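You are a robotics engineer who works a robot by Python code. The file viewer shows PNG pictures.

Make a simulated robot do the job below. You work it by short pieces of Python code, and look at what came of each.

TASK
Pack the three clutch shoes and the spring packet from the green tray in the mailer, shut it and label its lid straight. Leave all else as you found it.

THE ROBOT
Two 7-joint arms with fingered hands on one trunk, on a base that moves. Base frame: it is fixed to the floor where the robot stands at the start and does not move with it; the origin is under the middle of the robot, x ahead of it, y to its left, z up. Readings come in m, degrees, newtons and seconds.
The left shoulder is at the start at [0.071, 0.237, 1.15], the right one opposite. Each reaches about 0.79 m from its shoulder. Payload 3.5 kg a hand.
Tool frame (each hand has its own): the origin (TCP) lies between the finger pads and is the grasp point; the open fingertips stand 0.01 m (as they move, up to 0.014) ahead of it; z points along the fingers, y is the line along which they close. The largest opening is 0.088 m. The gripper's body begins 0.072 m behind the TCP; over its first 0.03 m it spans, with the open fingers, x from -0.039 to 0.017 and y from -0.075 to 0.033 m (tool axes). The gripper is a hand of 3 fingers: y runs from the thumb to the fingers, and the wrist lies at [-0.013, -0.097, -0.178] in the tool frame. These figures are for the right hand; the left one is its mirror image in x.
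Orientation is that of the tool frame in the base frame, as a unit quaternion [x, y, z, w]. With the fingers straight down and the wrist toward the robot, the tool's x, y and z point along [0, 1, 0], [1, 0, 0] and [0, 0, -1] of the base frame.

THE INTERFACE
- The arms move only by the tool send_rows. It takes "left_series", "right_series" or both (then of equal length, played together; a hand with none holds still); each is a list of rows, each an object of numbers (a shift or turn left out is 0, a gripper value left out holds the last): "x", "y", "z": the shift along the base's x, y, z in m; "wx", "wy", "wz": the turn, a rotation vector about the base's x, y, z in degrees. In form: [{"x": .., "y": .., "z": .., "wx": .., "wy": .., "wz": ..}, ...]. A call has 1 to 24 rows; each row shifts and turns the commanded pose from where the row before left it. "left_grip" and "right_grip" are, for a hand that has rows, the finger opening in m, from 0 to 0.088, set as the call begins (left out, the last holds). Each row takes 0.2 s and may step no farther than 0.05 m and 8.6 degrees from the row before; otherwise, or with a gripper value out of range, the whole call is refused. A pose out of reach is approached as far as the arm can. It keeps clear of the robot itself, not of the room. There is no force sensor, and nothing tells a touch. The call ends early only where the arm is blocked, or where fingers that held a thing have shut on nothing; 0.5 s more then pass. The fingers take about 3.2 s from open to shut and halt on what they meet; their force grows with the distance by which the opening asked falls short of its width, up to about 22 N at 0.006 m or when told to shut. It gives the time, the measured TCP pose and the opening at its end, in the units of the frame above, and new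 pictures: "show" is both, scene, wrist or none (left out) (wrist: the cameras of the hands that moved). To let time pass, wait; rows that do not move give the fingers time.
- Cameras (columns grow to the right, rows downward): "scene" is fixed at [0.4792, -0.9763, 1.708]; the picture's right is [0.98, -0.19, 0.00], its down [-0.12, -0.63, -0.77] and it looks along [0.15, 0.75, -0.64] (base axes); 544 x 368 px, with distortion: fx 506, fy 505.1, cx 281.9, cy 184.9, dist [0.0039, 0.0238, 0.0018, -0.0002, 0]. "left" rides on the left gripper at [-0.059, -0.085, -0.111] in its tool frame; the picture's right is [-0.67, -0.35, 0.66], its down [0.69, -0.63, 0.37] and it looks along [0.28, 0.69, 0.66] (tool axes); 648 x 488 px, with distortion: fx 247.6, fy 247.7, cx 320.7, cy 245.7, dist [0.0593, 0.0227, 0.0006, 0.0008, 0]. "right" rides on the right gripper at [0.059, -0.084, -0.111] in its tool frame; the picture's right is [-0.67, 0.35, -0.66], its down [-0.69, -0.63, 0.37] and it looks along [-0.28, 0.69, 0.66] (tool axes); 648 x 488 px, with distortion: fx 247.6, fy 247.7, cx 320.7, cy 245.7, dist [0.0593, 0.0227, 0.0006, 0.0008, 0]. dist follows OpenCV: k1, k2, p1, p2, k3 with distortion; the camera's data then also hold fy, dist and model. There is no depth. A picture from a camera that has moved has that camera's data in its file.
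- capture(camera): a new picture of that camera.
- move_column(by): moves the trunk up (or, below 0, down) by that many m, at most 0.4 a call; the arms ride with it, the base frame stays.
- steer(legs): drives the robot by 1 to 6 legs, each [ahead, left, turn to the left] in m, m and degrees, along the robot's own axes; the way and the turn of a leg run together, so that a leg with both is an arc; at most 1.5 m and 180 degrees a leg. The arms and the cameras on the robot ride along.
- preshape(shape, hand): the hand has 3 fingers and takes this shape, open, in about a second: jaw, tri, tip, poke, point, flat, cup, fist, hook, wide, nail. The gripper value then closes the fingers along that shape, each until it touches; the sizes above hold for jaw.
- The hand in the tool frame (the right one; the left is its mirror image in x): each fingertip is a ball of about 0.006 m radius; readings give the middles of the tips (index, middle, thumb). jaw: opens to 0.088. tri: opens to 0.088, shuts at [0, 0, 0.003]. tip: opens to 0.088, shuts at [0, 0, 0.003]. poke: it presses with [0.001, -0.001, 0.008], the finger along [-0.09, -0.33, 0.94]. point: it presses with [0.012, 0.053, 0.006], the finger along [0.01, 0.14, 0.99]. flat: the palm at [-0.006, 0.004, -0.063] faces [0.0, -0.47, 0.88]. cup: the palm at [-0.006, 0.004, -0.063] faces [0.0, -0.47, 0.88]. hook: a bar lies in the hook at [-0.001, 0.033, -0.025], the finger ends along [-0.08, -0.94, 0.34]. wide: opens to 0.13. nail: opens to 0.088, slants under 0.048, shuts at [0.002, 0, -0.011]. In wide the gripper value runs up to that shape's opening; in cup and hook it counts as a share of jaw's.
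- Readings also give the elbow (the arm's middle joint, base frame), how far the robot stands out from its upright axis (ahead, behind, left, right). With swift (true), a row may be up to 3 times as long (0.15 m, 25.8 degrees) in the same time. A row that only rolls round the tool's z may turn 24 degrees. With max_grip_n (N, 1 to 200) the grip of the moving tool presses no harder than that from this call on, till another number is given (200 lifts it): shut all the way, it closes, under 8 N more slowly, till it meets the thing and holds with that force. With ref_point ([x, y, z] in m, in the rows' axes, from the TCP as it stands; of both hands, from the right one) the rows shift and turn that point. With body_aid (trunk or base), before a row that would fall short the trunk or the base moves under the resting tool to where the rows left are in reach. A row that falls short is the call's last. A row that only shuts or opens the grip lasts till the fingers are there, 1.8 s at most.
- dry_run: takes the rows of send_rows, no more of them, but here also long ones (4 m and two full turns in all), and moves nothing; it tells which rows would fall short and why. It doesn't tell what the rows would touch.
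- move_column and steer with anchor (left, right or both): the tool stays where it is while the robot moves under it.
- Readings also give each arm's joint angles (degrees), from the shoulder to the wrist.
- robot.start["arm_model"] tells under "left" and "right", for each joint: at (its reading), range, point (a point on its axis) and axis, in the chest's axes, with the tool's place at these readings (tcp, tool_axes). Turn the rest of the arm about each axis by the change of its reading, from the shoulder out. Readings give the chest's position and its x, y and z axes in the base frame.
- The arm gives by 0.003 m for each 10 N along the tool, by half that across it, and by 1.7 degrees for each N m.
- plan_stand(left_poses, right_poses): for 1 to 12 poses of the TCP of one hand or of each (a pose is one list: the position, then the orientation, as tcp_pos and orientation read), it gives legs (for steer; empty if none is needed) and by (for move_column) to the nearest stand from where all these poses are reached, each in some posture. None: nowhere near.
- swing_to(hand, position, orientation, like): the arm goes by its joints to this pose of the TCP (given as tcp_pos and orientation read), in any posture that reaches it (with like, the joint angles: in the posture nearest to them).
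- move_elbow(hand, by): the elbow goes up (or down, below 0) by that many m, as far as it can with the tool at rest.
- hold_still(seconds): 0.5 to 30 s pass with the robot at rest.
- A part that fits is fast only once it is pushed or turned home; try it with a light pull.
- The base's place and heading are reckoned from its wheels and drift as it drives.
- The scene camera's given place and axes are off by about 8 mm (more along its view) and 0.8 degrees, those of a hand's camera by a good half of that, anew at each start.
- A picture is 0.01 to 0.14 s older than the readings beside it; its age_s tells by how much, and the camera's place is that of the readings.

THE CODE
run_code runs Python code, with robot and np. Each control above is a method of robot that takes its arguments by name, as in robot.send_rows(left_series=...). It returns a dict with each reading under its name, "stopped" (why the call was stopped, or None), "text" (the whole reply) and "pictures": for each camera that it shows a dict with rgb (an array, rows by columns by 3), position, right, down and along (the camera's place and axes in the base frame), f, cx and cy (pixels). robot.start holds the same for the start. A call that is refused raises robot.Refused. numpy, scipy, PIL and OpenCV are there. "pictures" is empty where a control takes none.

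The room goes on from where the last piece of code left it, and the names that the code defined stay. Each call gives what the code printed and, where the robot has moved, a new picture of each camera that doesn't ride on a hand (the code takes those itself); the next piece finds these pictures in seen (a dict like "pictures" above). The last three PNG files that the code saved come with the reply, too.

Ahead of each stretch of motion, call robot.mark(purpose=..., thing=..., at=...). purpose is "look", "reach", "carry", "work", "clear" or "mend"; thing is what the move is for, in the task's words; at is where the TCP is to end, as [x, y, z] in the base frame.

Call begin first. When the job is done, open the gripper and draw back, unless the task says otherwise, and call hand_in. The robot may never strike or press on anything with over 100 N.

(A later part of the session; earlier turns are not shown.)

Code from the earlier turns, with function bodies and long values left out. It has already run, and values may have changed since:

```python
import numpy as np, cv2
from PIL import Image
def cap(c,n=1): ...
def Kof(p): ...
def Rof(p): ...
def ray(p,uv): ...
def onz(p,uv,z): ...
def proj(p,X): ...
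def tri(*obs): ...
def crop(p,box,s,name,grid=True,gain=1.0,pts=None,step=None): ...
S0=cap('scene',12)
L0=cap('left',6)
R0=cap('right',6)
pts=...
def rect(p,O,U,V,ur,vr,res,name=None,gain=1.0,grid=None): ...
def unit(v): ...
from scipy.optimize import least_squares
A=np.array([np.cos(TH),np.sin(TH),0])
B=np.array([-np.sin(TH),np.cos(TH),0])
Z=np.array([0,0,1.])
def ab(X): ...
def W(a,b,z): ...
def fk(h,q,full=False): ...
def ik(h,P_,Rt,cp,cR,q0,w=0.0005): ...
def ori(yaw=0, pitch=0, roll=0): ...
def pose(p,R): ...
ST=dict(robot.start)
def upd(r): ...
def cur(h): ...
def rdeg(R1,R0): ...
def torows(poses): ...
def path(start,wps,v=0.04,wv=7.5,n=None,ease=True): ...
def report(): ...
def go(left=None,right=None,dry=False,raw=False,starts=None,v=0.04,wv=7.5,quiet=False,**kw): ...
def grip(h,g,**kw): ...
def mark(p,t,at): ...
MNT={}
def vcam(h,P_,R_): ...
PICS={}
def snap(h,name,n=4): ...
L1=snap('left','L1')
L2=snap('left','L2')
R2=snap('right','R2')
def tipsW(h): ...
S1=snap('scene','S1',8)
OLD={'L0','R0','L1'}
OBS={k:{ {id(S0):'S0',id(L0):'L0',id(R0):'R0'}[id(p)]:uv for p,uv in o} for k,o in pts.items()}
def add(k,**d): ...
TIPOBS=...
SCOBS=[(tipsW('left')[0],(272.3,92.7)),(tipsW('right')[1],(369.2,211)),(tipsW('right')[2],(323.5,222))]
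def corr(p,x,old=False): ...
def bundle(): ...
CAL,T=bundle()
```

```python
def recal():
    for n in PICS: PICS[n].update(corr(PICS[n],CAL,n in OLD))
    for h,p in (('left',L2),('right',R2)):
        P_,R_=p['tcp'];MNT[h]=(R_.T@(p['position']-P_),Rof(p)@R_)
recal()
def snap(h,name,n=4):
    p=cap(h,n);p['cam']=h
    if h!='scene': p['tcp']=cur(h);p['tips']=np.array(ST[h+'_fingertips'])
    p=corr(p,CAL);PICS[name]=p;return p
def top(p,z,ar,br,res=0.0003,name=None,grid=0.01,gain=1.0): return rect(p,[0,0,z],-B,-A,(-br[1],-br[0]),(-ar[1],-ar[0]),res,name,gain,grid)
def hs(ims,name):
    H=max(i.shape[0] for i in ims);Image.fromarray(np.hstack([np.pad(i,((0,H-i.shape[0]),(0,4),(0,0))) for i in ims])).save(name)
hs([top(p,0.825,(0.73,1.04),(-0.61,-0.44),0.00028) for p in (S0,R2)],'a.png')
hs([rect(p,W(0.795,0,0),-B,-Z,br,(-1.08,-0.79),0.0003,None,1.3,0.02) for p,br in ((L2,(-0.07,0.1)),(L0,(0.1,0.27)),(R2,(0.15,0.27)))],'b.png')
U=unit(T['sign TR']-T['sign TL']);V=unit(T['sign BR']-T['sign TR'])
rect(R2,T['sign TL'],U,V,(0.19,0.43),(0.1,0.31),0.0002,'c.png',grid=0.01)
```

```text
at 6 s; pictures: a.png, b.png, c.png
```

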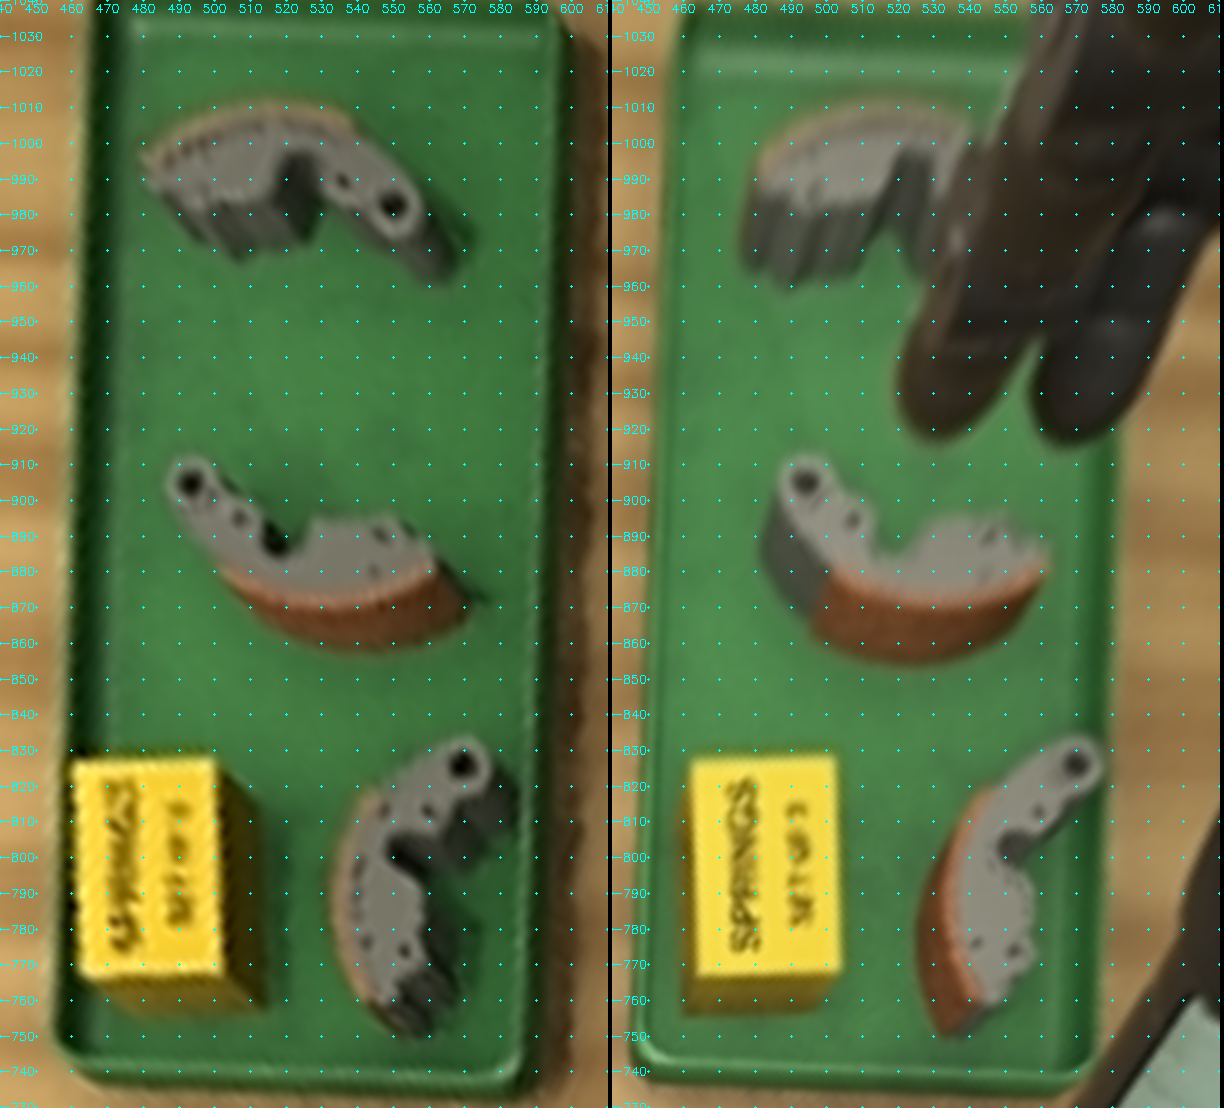

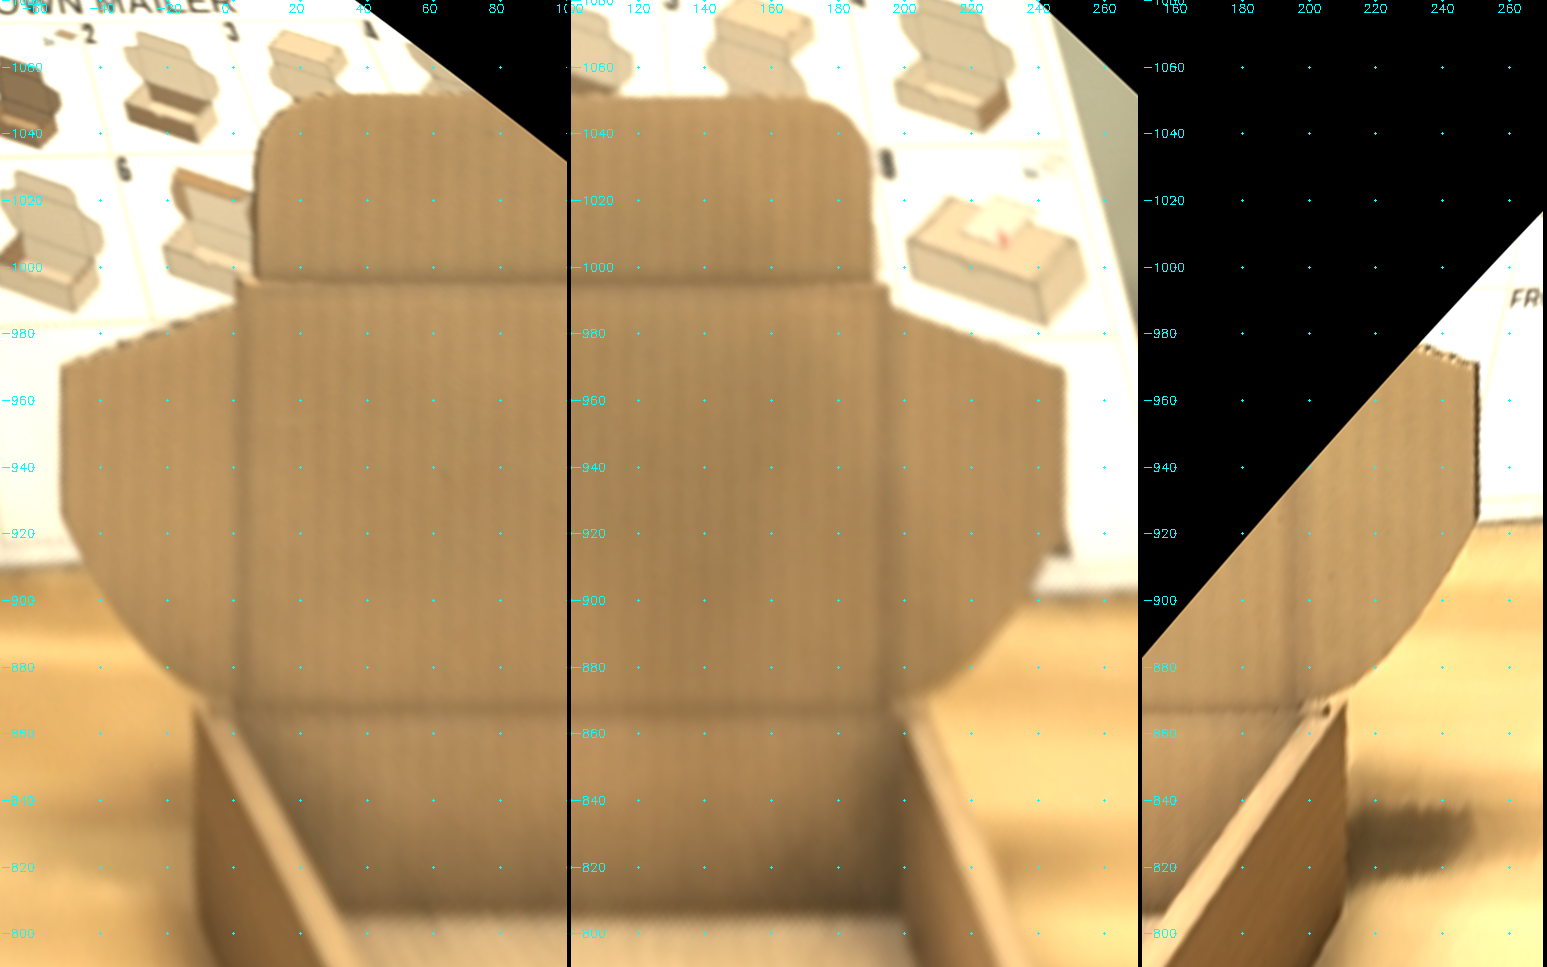

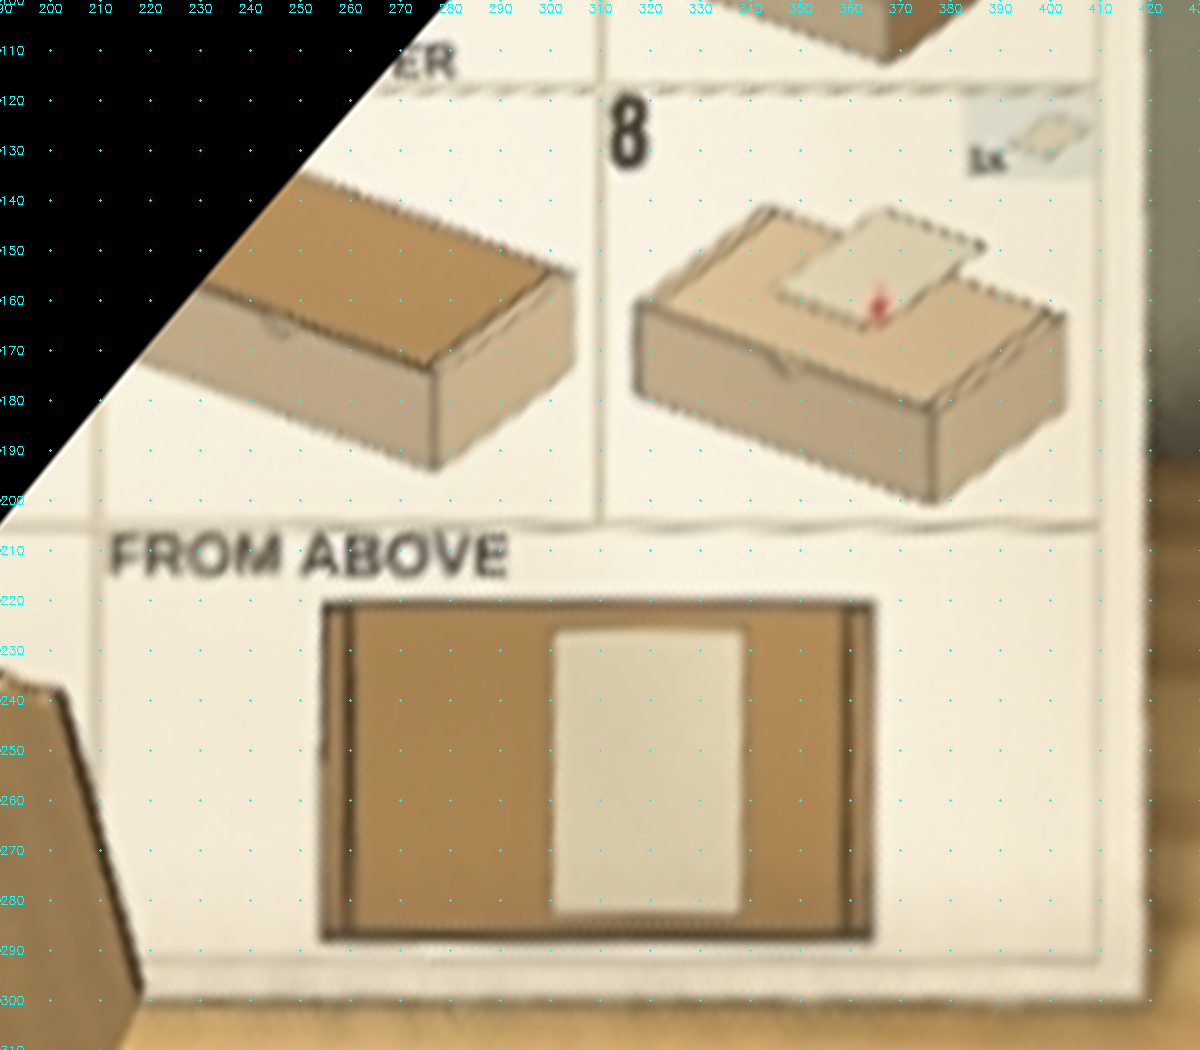

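```python
import itertools,time
from scipy.optimize import minimize
sh=np.array([(0.912,-0.493),(0.905,-0.486),(0.895,-0.488),(0.880,-0.501),(0.872,-0.517),(0.869,-0.533),(0.872,-0.549),(0.879,-0.561),(0.887,-0.561),(0.895,-0.550),(0.895,-0.527),(0.885,-0.522),(0.886,-0.515),(0.897,-0.512),(0.909,-0.500)])-(0.882,-0.536)
shc=np.array([(0.9045,-0.4935,.008),(0.895,-0.500,.010),(0.885,-0.509,.009),(0.878,-0.52,.007),(0.882,-0.533,.013),(0.883,-0.546,.012),(0.883,-0.555,.007)])-(0.882,-0.536,0)
pkc=np.array([(x,y,0.007) for x in (-.024,-.012,0,.012,.024) for y in (-.014,0,.014)])
pk=np.array([(-.03,-.02),(-.03,.02),(.03,.02),(.03,-.02)])
IT={'mid':(shc,sh,0.013,0),'far':(shc*[-1,-1,1],-sh,0.013,20),'near':(shc*[-1,-1,1],-sh,0.013,0),'pkt':(pkc,pk,0.03,0)}
def tf(c,x):
    s,co=np.sin(x[2]*30),np.cos(x[2]*30);o=c.copy();o[:,0]=x[0]+co*c[:,0]-s*c[:,1];o[:,1]=x[1]+s*c[:,0]+co*c[:,1];return o
def dmin(c,d): return (np.linalg.norm(c[:,None,:2]-d[None,:,:2],axis=2)-c[:,None,2]-d[None,:,2]).min()
def cons(x,order):
    m=x[-1];out=[];pl=[]
    for i,k in enumerate(order):
        c,_,hw,pit=IT[k];xi=x[3*i:3*i+3];C=tf(c,xi)
        F=tf(np.array([(hw+.011,.005,.008),(hw+.011,-.009,.008),(-hw-.011,0,.008)]),xi)
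        sft=-0.0006*pit;e=0.037+0.6*(hw-.013)
        H=tf(np.array([(e+sft,.01,.01),(e+sft,-.014,.01),(-e+sft,0,.011)]),xi)
        out+=[0.0005-m-(C[:,1]+C[:,2]).max(),(C[:,1]-C[:,2]).min()+0.1995-m,(C[:,0]-C[:,2]).min()-0.6655-m,0.79-(C[:,0]+C[:,2]).max(),
              0.791-(H[:,0]+H[:,2]).max(),(H[:,0]-H[:,2]).min()-0.6675,-0.002-(H[:,1]+H[:,2]).max(),(H[:,1]-H[:,2]).min()+0.197,
              0.788-(tf(np.array([(-0.097,-0.013,0.05)]),xi)[0,0]+0.05)]
        for D in pl: out+=[dmin(C,D)-0.003,dmin(F,D)-0.001]
        pl.append(C)
    return np.array(out)*100
res=[];t0=time.time();rng=np.random.default_rng(0);perms=list(itertools.permutations(IT))
while time.time()-t0<50:
    o=perms[rng.integers(24)]
    x0=np.r_[np.c_[rng.uniform(.71,.76,4),rng.uniform(-.16,-.04,4),np.radians(rng.uniform(0,90,4))/30].ravel(),0.015]
    s=minimize(lambda x:-x[-1],x0,constraints=dict(type='ineq',fun=cons,args=(o,)),bounds=[(.68,.78),(-.19,-.01),(np.radians(-10)/30,np.radians(100)/30)]*4+[(0,.05)],method='SLSQP',options=dict(maxiter=60))
    if cons(s.x,o).min()>-0.03: res.append((s.x[-1],o,s.x))
res.sort(key=lambda r:-r[0]);ims=[]
for m,o,x in res[:4]:
    print(round(m,4),[(k,x[3*i:3*i+2].round(4),round(np.degrees(x[3*i+2]*30))) for i,k in enumerate(o)])
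    im=np.full((256,400,3),200,np.uint8)
    for i,k in enumerate(o):
        q=tf(IT[k][1],x[3*i:3*i+3]);cv2.fillPoly(im,[np.c_[-q[:,1]*2000,(0.793-q[:,0])*2000].astype(np.int32)],(60*i,80,80))
    ims.append(im)
hs(ims,'a.png')
```

```text
0.0238 [('near', array([ 0.7153, -0.0491]), 6), ('far', array([ 0.7556, -0.1268]), 60), ('pkt', array([ 0.7538, -0.0628]), 73), ('mid', array([ 0.7182, -0.1571]), 49)]
0.0238 [('near', array([ 0.7163, -0.1492]), 95), ('mid', array([ 0.7228, -0.073 ]), 58), ('pkt', array([ 0.7315, -0.1132]), -10), ('far', array([ 0.756 , -0.0396]), 59)]
0.0231 [('near', array([ 0.7453, -0.0503]), 78), ('pkt', array([ 0.7257, -0.1554]), 0), ('far', array([ 0.753 , -0.1083]), 46), ('mid', array([ 0.7103, -0.0861]), 34)]
0.0227 [('pkt', array([ 0.7322, -0.1558]), 0), ('far', array([ 0.756 , -0.0386]), 59), ('near', array([ 0.7424, -0.1033]), 80), ('mid', array([ 0.7226, -0.0713]), 59)]
at 6 s; pictures: a.png
```

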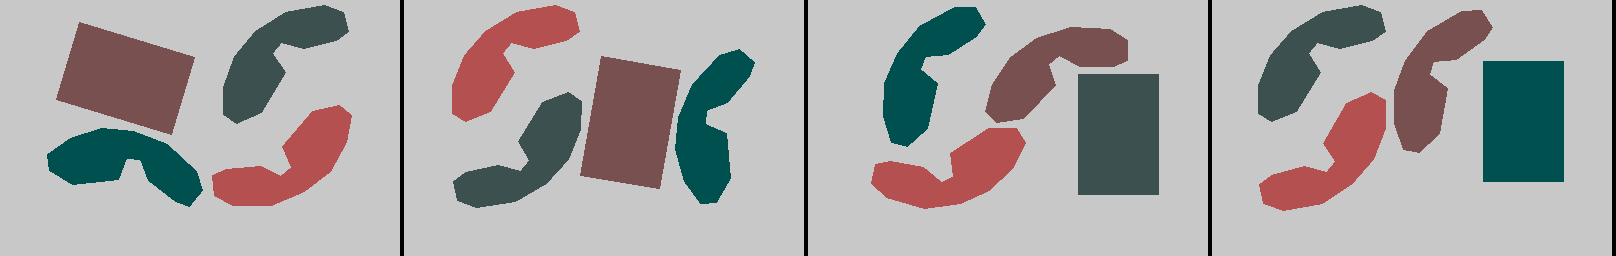

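```python
Rg=ori(1,0);pg=W(0.797,-0.4818,0.821)
go(right=[(W(0.795,-0.481,0.88),Rg),(pg,Rg)],dry=True)
mark('reach','spring packet',pg)
go(right=[(W(0.785,-0.479,0.90),Rg),(W(0.797,-0.4818,0.855),Rg,0.03)],right_grip=0.074)
R3=snap('right','R3')
hs([crop(R3,(100,100,500,488),2,'x.png',pts=proj(R3,tipsW('right'))),top(R3,0.826,(0.73,1.04),(-0.61,-0.44),0.00035)],'a.png');print([ab(t) for t in tipsW('right')])
```

```text
8 rows; every row is in reach
right fingertips at the last pose, as now bent (base frame): [[0.93, -0.274, 0.821], [0.934, -0.288, 0.82], [0.835, -0.303, 0.822]]
left [0.701  0.1299 0.9907] yaw,pitch,roll [-34.8  -0.   -0.3] open 0.0878 [29.6, 58.7, -1.6, 137.2, 104.7, -109.8, 56.2] elbow [0.481 0.388 1.013]
right [ 0.7956 -0.4824  0.8588] yaw,pitch,roll [ 0.8 -0.  -0.2] open 0.0728 [16.7, 67.9, -12.1, 109.9, 69.9, -72.6, 51.6] elbow [ 0.433 -0.608  1.032]
stopped None t 9.0
[array([ 0.8388, -0.478 ,  0.8557]), array([ 0.8385, -0.4909,  0.8569]), array([ 0.7532, -0.4828,  0.8569])]
at 9 s; pictures: scene, x.png, a.png
```

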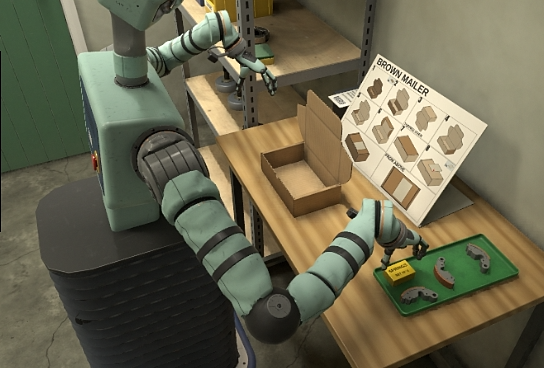

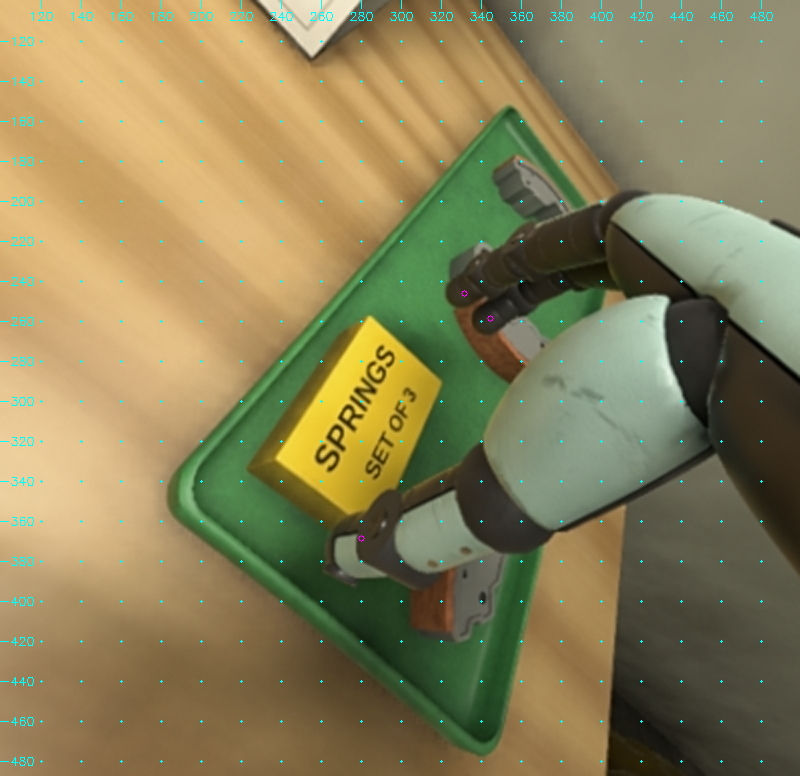

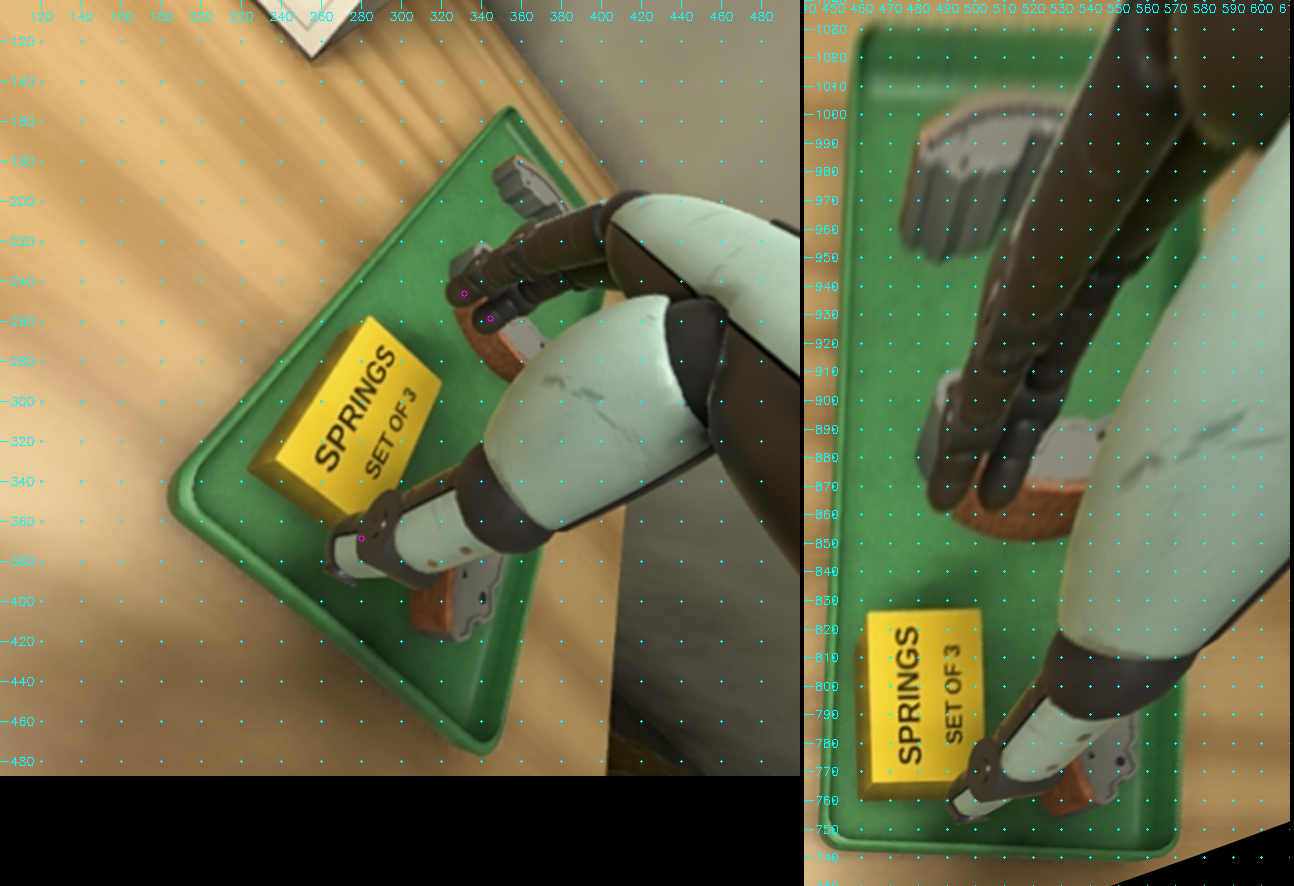

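```python
P_,R_=cur('right');print(ab(R3['o0']-R_@np.array([0.0583,-0.0853,-0.1099])))
r=robot.dry_run(right_series=[dict(x=0)]);print(r)
print(tipsW('right'))
r=robot.capture(camera='right');print({k:v for k,v in r.items() if k!='pictures'})
print(ST['text'])
```

```text
[ 0.797  -0.4827  0.8599]
{'stopped': None, 'text': 'every row is in reach\nright fingertips at the last pose, as now bent (base frame): [[0.924, -0.276, 0.854], [0.928, -0.289, 0.854], [0.842, -0.301, 0.855]]', 'every row is in reach': '', 'right fingertips at the last pose, as now bent (base frame)': [[0.924, -0.276, 0.854], [0.928, -0.289, 0.854], [0.842, -0.301, 0.855]], 'pictures': {}}
[[ 0.9248 -0.2771  0.8557]
 [ 0.9274 -0.2897  0.8569]
 [ 0.8425 -0.301   0.8569]]
{'stopped': None, 'text': 'taken', 'taken': ''}
clock: 9.0
left_tcp_pos: [0.6538, 0.2843, 0.9907]
left_orientation: [0.828, 0.561, -0.002, 0.001]
left_opening: 0.0878
left_shape: jaw
left_fingertips: [[-0.0054, 0.0497, 0.0018], [0.0086, 0.0502, 0.0033], [-0.0004, -0.05, 0.0001]]
left_joint angles: [29.6, 58.7, -1.6, 137.2, 104.7, -109.8, 56.2]
left_elbow: [0.3817, 0.4868, 1.013]
right_tcp_pos: [0.8837, -0.2911, 0.8588]
right_orientation: [0.617, 0.787, -0.001, 0.001]
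right_opening: 0.0728
right_shape: jaw
right_fingertips: [[0.0038, 0.0433, 0.0031], [-0.0091, 0.0428, 0.0019], [0.0002, -0.0424, 0.0019]]
right_joint angles: [16.7, 67.9, -12.1, 109.9, 69.9, -72.6, 51.6]
right_elbow: [0.5583, -0.4946, 1.0315]
right joints allow a turn about the tool's z of: [80.0, -270.0]
trunk travel left (down, up): [-0.224, 0.231]
robot x, y, heading: [0.3153, -0.0212, 13.4]
stands out: [0.552, 0.262, 0.56, 0.587]
chest position: [0.3318, -0.0215, 1.1482]
chest axes: [[0.9634, 0.2272, -0.1426], [-0.2295, 0.9733, 0.0003], [0.1389, 0.0324, 0.9898]]
at 9 s; pictures: scene
```

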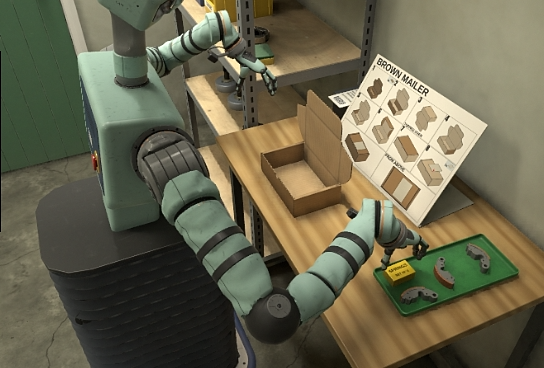

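```python
CMDR={'left':cur('left')[1],'right':Rg}
def cmd(h):
    R_=CMDR[h];o=[]
    for d in (-0.0004,-0.0002,0,0.0002,0.0004):
        r=robot.dry_run(**{h+'_series':[dict(x=d,y=d,z=d)]});k=h+' fingertips at the last pose, as now bent (base frame)'
        o.append((np.array(r[k])-d-np.array(ST[h+'_fingertips'])@R_.T).mean(0))
    return np.mean(o,0),R_
_go=go
def go(left=None,right=None,dry=False,**kw):
    hs_={h:w for h,w in (('left',left),('right',right)) if w is not None}
    r=_go(left,right,dry=dry,starts={h:cmd(h) for h in hs_},**kw)
    if not dry:
        for h,w in hs_.items(): CMDR[h]=cur(h)[1] if r['stopped'] else w[-1][1]
    return r
print(ab(cmd('right')[0]),ab(cmd('left')[0]))
pg=W(0.7968,-0.4822,0.8205)
go(right=[(pg,Rg,0.02)])
grip('right',0.05,max_grip_n=10);report()
R4=snap('right','R4',2);crop(R4,(100,100,500,488),2,'a.png',pts=proj(R4,tipsW('right')))
Rp=ori(0,0);pp=W(0.7315,-0.156,0.8215)
wp=[(W(0.795,-0.478,0.86),Rg,0.03),(W(0.74,-0.33,0.912),Rp),(W(0.7315,-0.175,0.905),Rp),(W(0.7315,-0.156,0.875),Rp,0.025),(pp,Rp,0.02)]
go(right=wp,dry=True);
```

```text
[ 0.7953 -0.482   0.8566] [0.7007 0.1317 0.9903]
left [0.7    0.1314 0.9909] yaw,pitch,roll [-34.8  -0.1  -0.3] open 0.0878 [29.6, 58.6, -1.7, 137.2, 104.6, -109.8, 56.2] elbow [0.481 0.388 1.013]
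right [ 0.7984 -0.481   0.8235] yaw,pitch,roll [ 0.6 -0.3 -0.1] open 0.0728 [16.3, 63.8, -14.6, 106.0, 65.0, -69.0, 48.7] elbow [ 0.432 -0.602  1.009]
stopped None t 10.1
opening 0.0561 [[0.0043, 0.034, 0.0029], [-0.0091, 0.0346, 0.0035], [-0.0001, -0.033, 0.003]] None
left [0.7014 0.1316 0.9911] yaw,pitch,roll [-34.8  -0.   -0.3] open 0.0878 [29.6, 58.7, -1.6, 137.3, 104.7, -109.8, 56.2] elbow [0.481 0.388 1.013]
right [ 0.7981 -0.4834  0.8213] yaw,pitch,roll [ 0.8 -0.2 -0.1] open 0.0561 [15.9, 63.6, -14.5, 106.2, 64.4, -68.5, 48.7] elbow [ 0.432 -0.596  1.007]
stopped None t 11.6
15 rows; every row is in reach
right fingertips at the last pose, as now bent (base frame): [[0.78, 0.025, 0.818], [0.784, 0.011, 0.819], [0.716, 0.005, 0.818]]
at 12 s; pictures: scene, a.png
```

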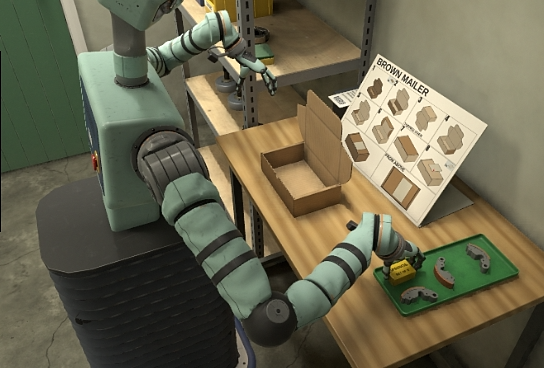

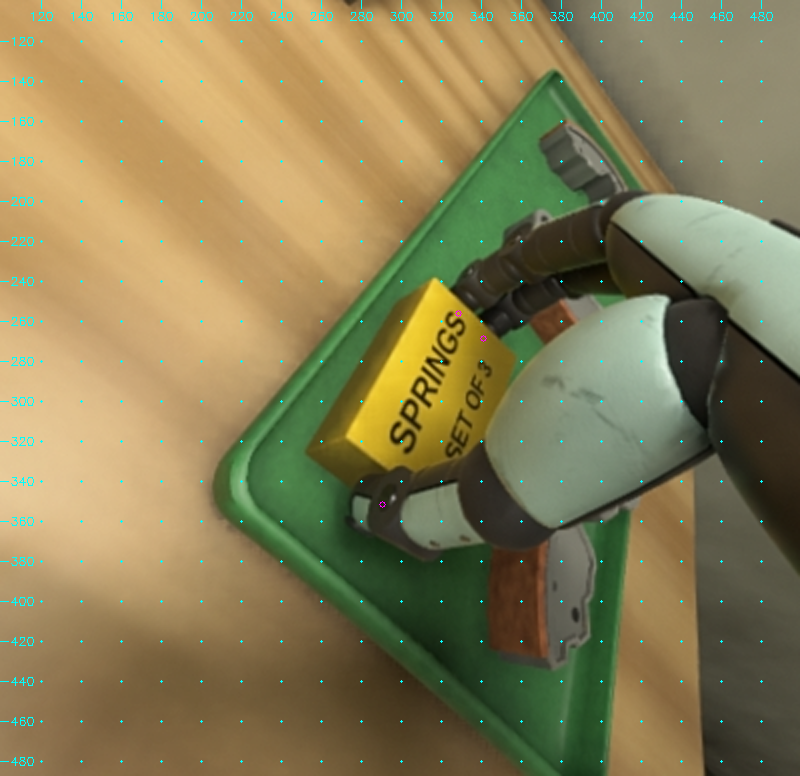

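```python
mark('carry','spring packet',pp)
go(right=wp[:4])
def views(name='a.png',lb=(240,0,648,330),rb=(60,20,560,488),s=2,gain=1.2,n=2):
    global Lc,Rc,Sc
    Lc=snap('left','Lc',n);Rc=snap('right','Rc',n);Sc=snap('scene','Sc',4)
    hs([crop(Lc,lb,s,'/tmp/x.png',gain=gain,step=40),crop(Rc,rb,s,'/tmp/x.png',gain=gain,step=40)],name)
views();crop(Sc,(230,70,390,230),6,'b.png',gain=1.2)
```

```text
left [0.7011 0.1318 0.9911] yaw,pitch,roll [-34.8  -0.   -0.3] open 0.0878 [29.6, 58.7, -1.6, 137.3, 104.8, -109.8, 56.3] elbow [0.485 0.391 1.01 ]
right [ 0.7333 -0.2529  0.9108] yaw,pitch,roll [ 0.2 -0.  -0.2] open 0.0487 [44.5, 50.1, -39.5, 135.2, 75.1, -124.1, 111.2] elbow [ 0.555 -0.526  1.   ]
stopped stopped in row 8 (right hand): the held thing left the tool; the commanded pose is now the measured one t 13.9
at 14 s; pictures: scene, x.png, a.png, b.png
```

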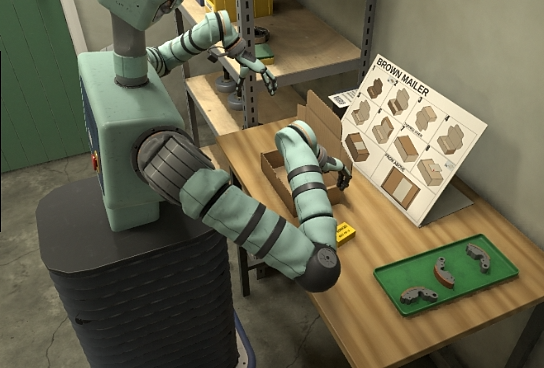

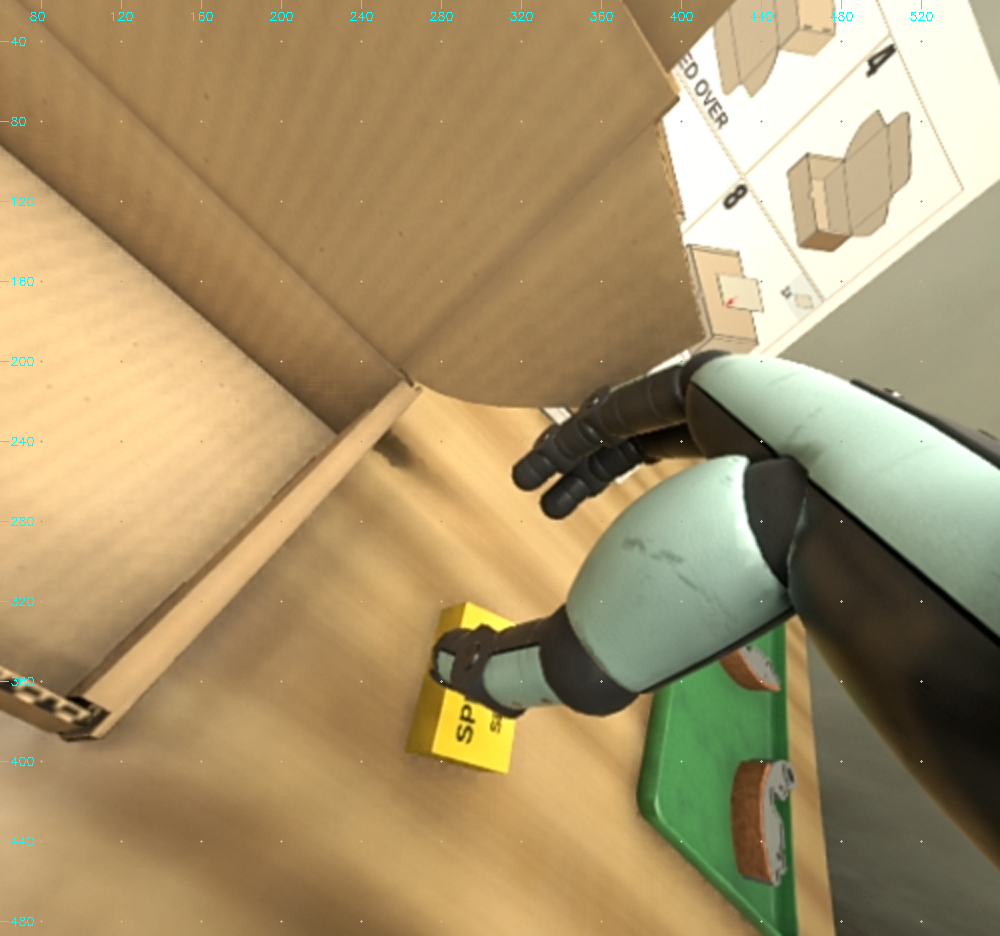

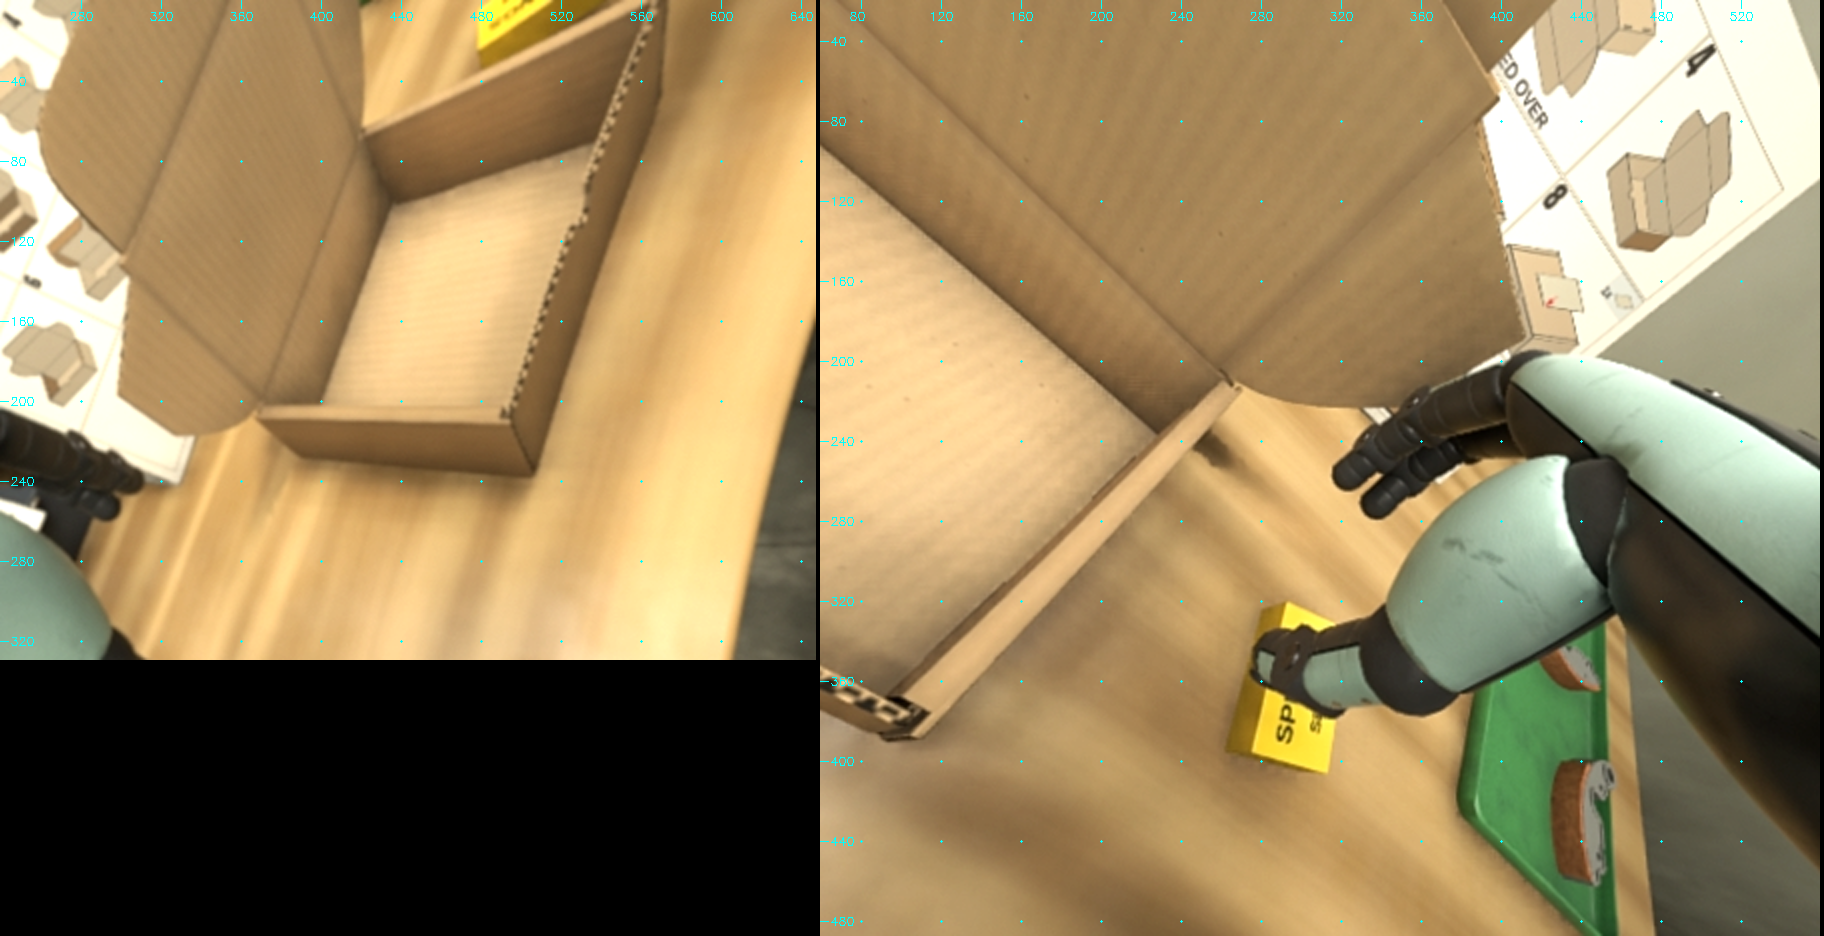

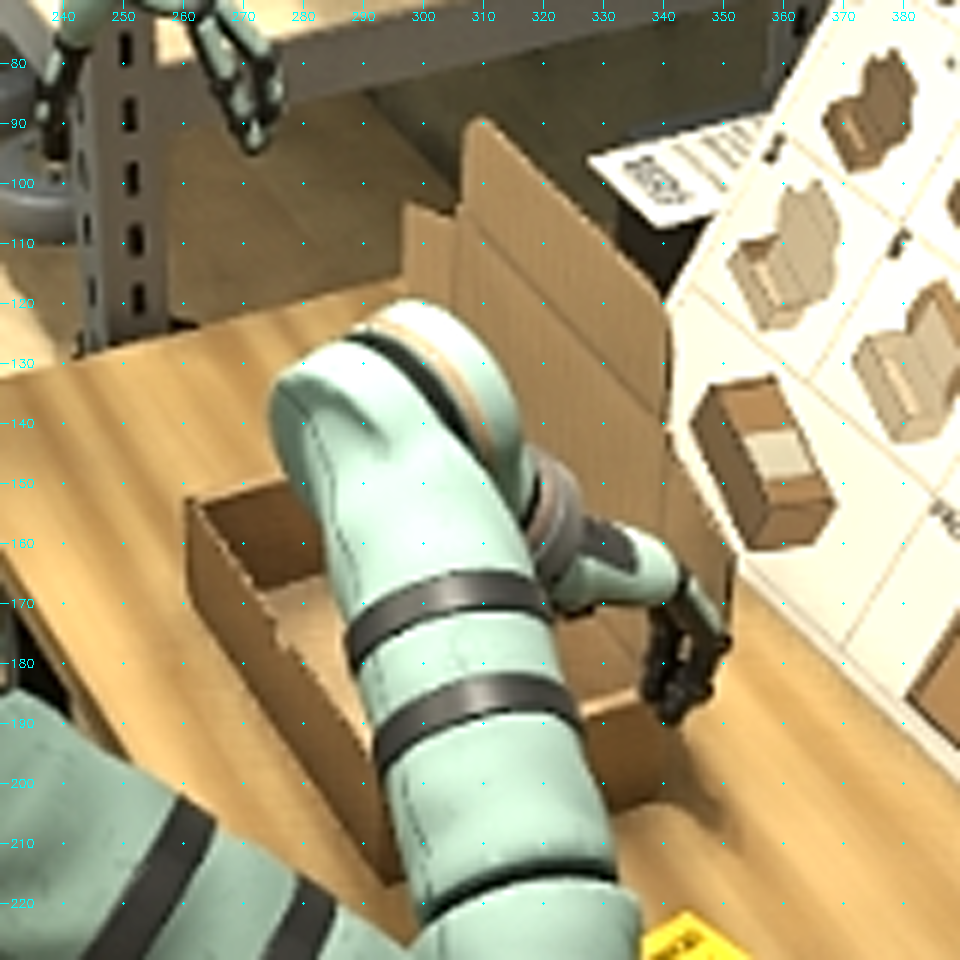

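```python
PICS['R5']=R5=Rc
hs([top(p,0.8235,(0.66,0.80),(-0.36,-0.2),0.0003) for p in (Rc,Sc,Lc)],'a.png')
hs([top(R4,0.826,(0.74,0.86),(-0.54,-0.44),0.0002),rect(R4,W(0,-0.4625,0),A,-Z,(0.74,0.86),(-0.86,-0.79),0.0002,None,1.3,0.01)],'b.png')
IT['pkt']=(pkc[:,[1,0,2]],pk[:,::-1],0.02,0)
res=[];t0=time.time();pm=[p for p in perms if p[0]=='pkt']
while time.time()-t0<50:
    o=pm[rng.integers(6)]
    x0=np.r_[np.c_[rng.uniform(.71,.76,4),rng.uniform(-.16,-.04,4),np.radians(rng.uniform(10,90,4))/30].ravel(),0.015]
    s=minimize(lambda x:-x[-1],x0,constraints=dict(type='ineq',fun=cons,args=(o,)),bounds=[(.68,.78),(-.19,-.01),(np.radians(10)/30,np.radians(92)/30)]*4+[(0,.05)],method='SLSQP',options=dict(maxiter=60))
    if cons(s.x,o).min()>-0.03: res.append((s.x[-1],o,s.x))
res.sort(key=lambda r:-r[0]);ims=[]
for m,o,x in res[:4]:
    print(round(m,4),[(k,x[3*i:3*i+2].round(4),round(np.degrees(x[3*i+2]*30))) for i,k in enumerate(o)])
    im=np.full((256,400,3),200,np.uint8)
    for i,k in enumerate(o):
        q=tf(IT[k][1],x[3*i:3*i+3]);cv2.fillPoly(im,[np.c_[-q[:,1]*2000,(0.793-q[:,0])*2000].astype(np.int32)],(60*i,80,80))
    ims.append(im)
hs(ims,'c.png')
```

```text
0.0259 [('pkt', array([ 0.7186, -0.1401]), 13), ('mid', array([ 0.7109, -0.0815]), 29), ('far', array([ 0.756, -0.097]), 59), ('near', array([ 0.7514, -0.05  ]), 67)]
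0.0248 [('pkt', array([ 0.7178, -0.1406]), 17), ('far', array([ 0.756 , -0.1058]), 59), ('mid', array([ 0.7113, -0.0802]), 32), ('near', array([ 0.7423, -0.0502]), 67)]
0.0247 [('pkt', array([ 0.7547, -0.1138]), 72), ('mid', array([ 0.7104, -0.1519]), 31), ('far', array([ 0.756 , -0.0406]), 59), ('near', array([ 0.7162, -0.0615]), 92)]
0.024 [('pkt', array([ 0.7193, -0.0773]), 25), ('near', array([ 0.7528, -0.1221]), 65), ('mid', array([ 0.7193, -0.1573]), 51), ('far', array([ 0.756 , -0.0399]), 59)]
at 14 s; pictures: a.png, b.png, c.png
```

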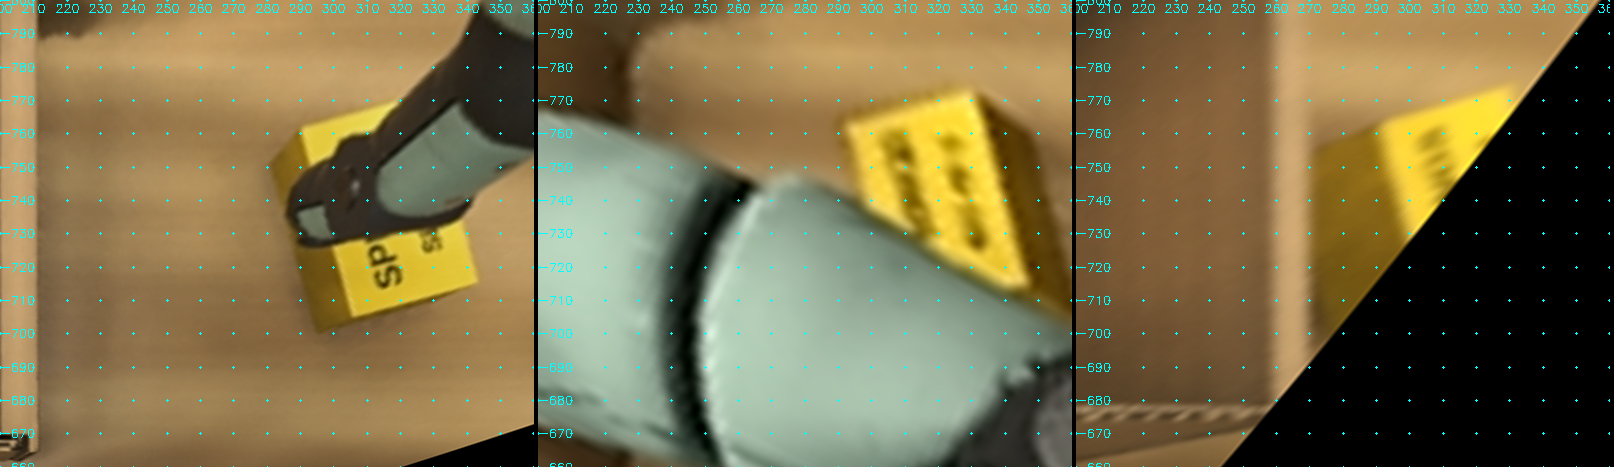

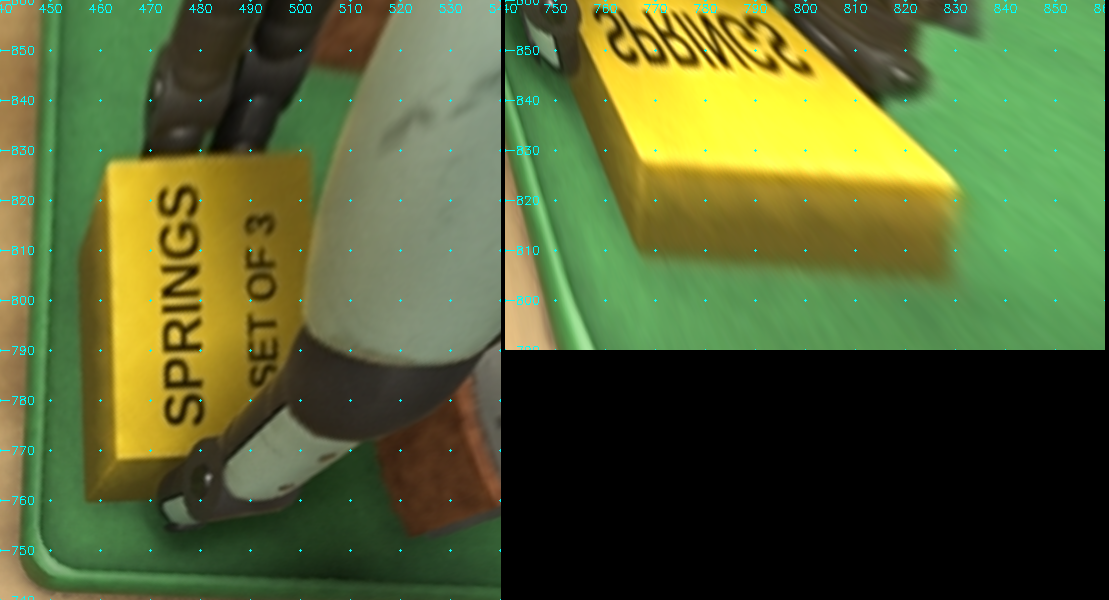

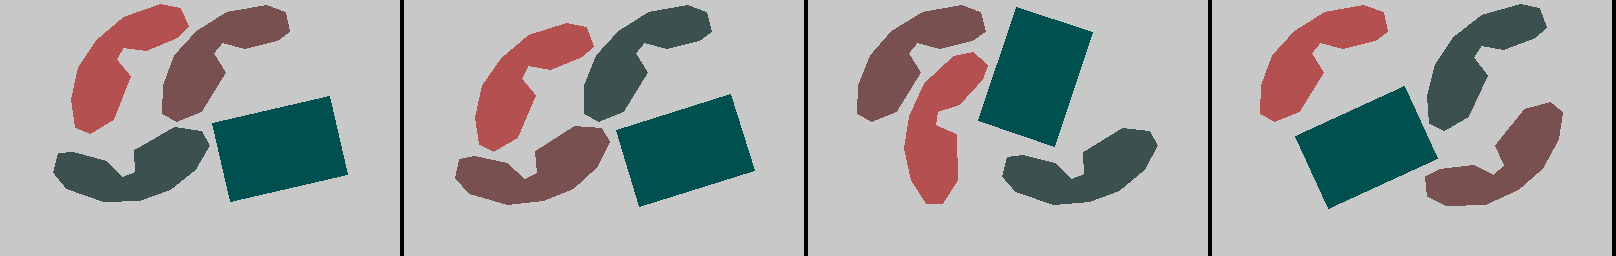

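```python
def side(p,x=0,res=0.0003,gain=1.6,yr=(-0.08,0.08),zr=(-0.11,0.03)):
    P_,R_=p['tcp'];return rect(p,P_+R_[:,0]*x,R_[:,1],R_[:,2],yr,zr,res,None,gain,0.02)
hs([side(R2,0.003),side(R4,0.003),side(R5,0.003)],'a.png')
Rg=ori(105,4);pg=W(0.739,-0.3178,0.815)
wp=[(W(0.728,-0.305,0.895),ori(55,2)),(W(0.739,-0.3178,0.855),Rg),(pg,Rg,0.02)]
go(right=wp,dry=True);
cp=np.array(ST['chest position']);cR=np.array(ST['chest axes']).T
print(ik('right',pg,Rg,cp,cR,np.array(ST['right_joint angles'])))
```

```text
17 rows; every row is in reach
right fingertips at the last pose, as now bent (base frame): [[0.773, -0.118, 0.814], [0.785, -0.112, 0.814], [0.807, -0.172, 0.81]]
(array([  33.8146,   48.358 ,  -23.9826,   92.1323,  126.9653, -104.8259,
        -43.1926]), np.float64(5.349652827113725e-05), array([ 0.6218, -0.4023,  0.9705]))
at 14 s; pictures: scene, a.png
```

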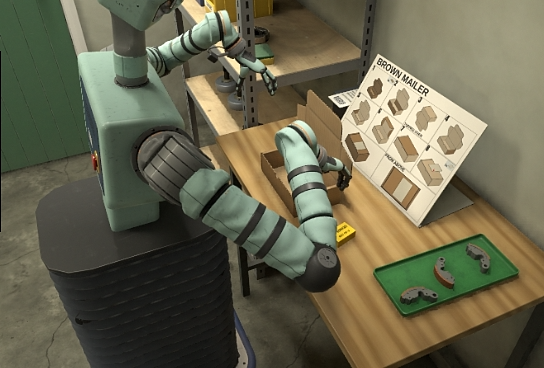

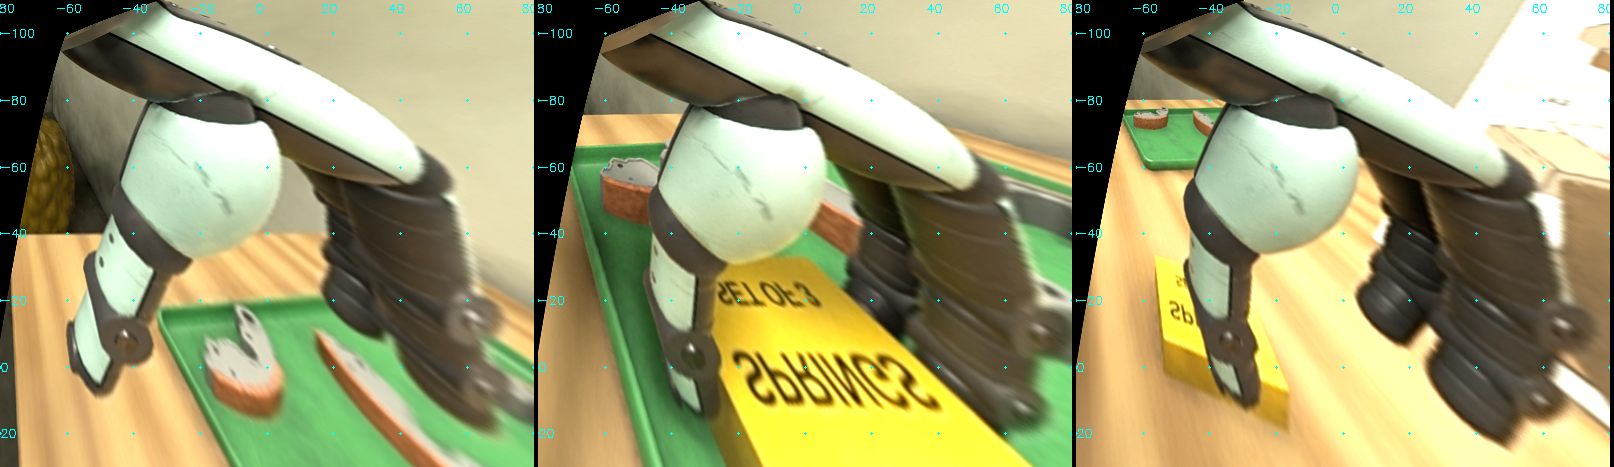

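```python
Rg=ori(105,1);pg=W(0.739,-0.3178,0.815)
mark('mend','spring packet',pg)
go(right=[(W(0.732,-0.30,0.89),ori(55,1)),(W(0.739,-0.3178,0.848),Rg)],wv=8.2,right_grip=0.062)
R6=snap('right','R6',2)
hs([crop(R6,(100,100,500,488),2,'/tmp/x.png',pts=proj(R6,tipsW('right'))),top(R6,0.8235,(0.68,0.80),(-0.37,-0.26),0.0002)],'a.png');print([ab(t) for t in tipsW('right')])
```

```text
left [0.7016 0.132  0.9909] yaw,pitch,roll [-34.8  -0.1  -0.3] open 0.0878 [29.5, 58.6, -1.6, 137.3, 104.6, -109.8, 56.2] elbow [0.482 0.389 1.01 ]
right [ 0.7403 -0.3172  0.8474] yaw,pitch,roll [104.8   1.4  -0.1] open 0.0601 [38.9, 56.0, -30.4, 97.7, 129.5, -99.0, -40.4] elbow [ 0.525 -0.555  1.008]
stopped None t 17.1
[array([ 0.7256, -0.2827,  0.8456]), array([ 0.7405, -0.2788,  0.8451]), array([ 0.7496, -0.3538,  0.8437])]
at 17 s; pictures: scene, x.png, a.png
```

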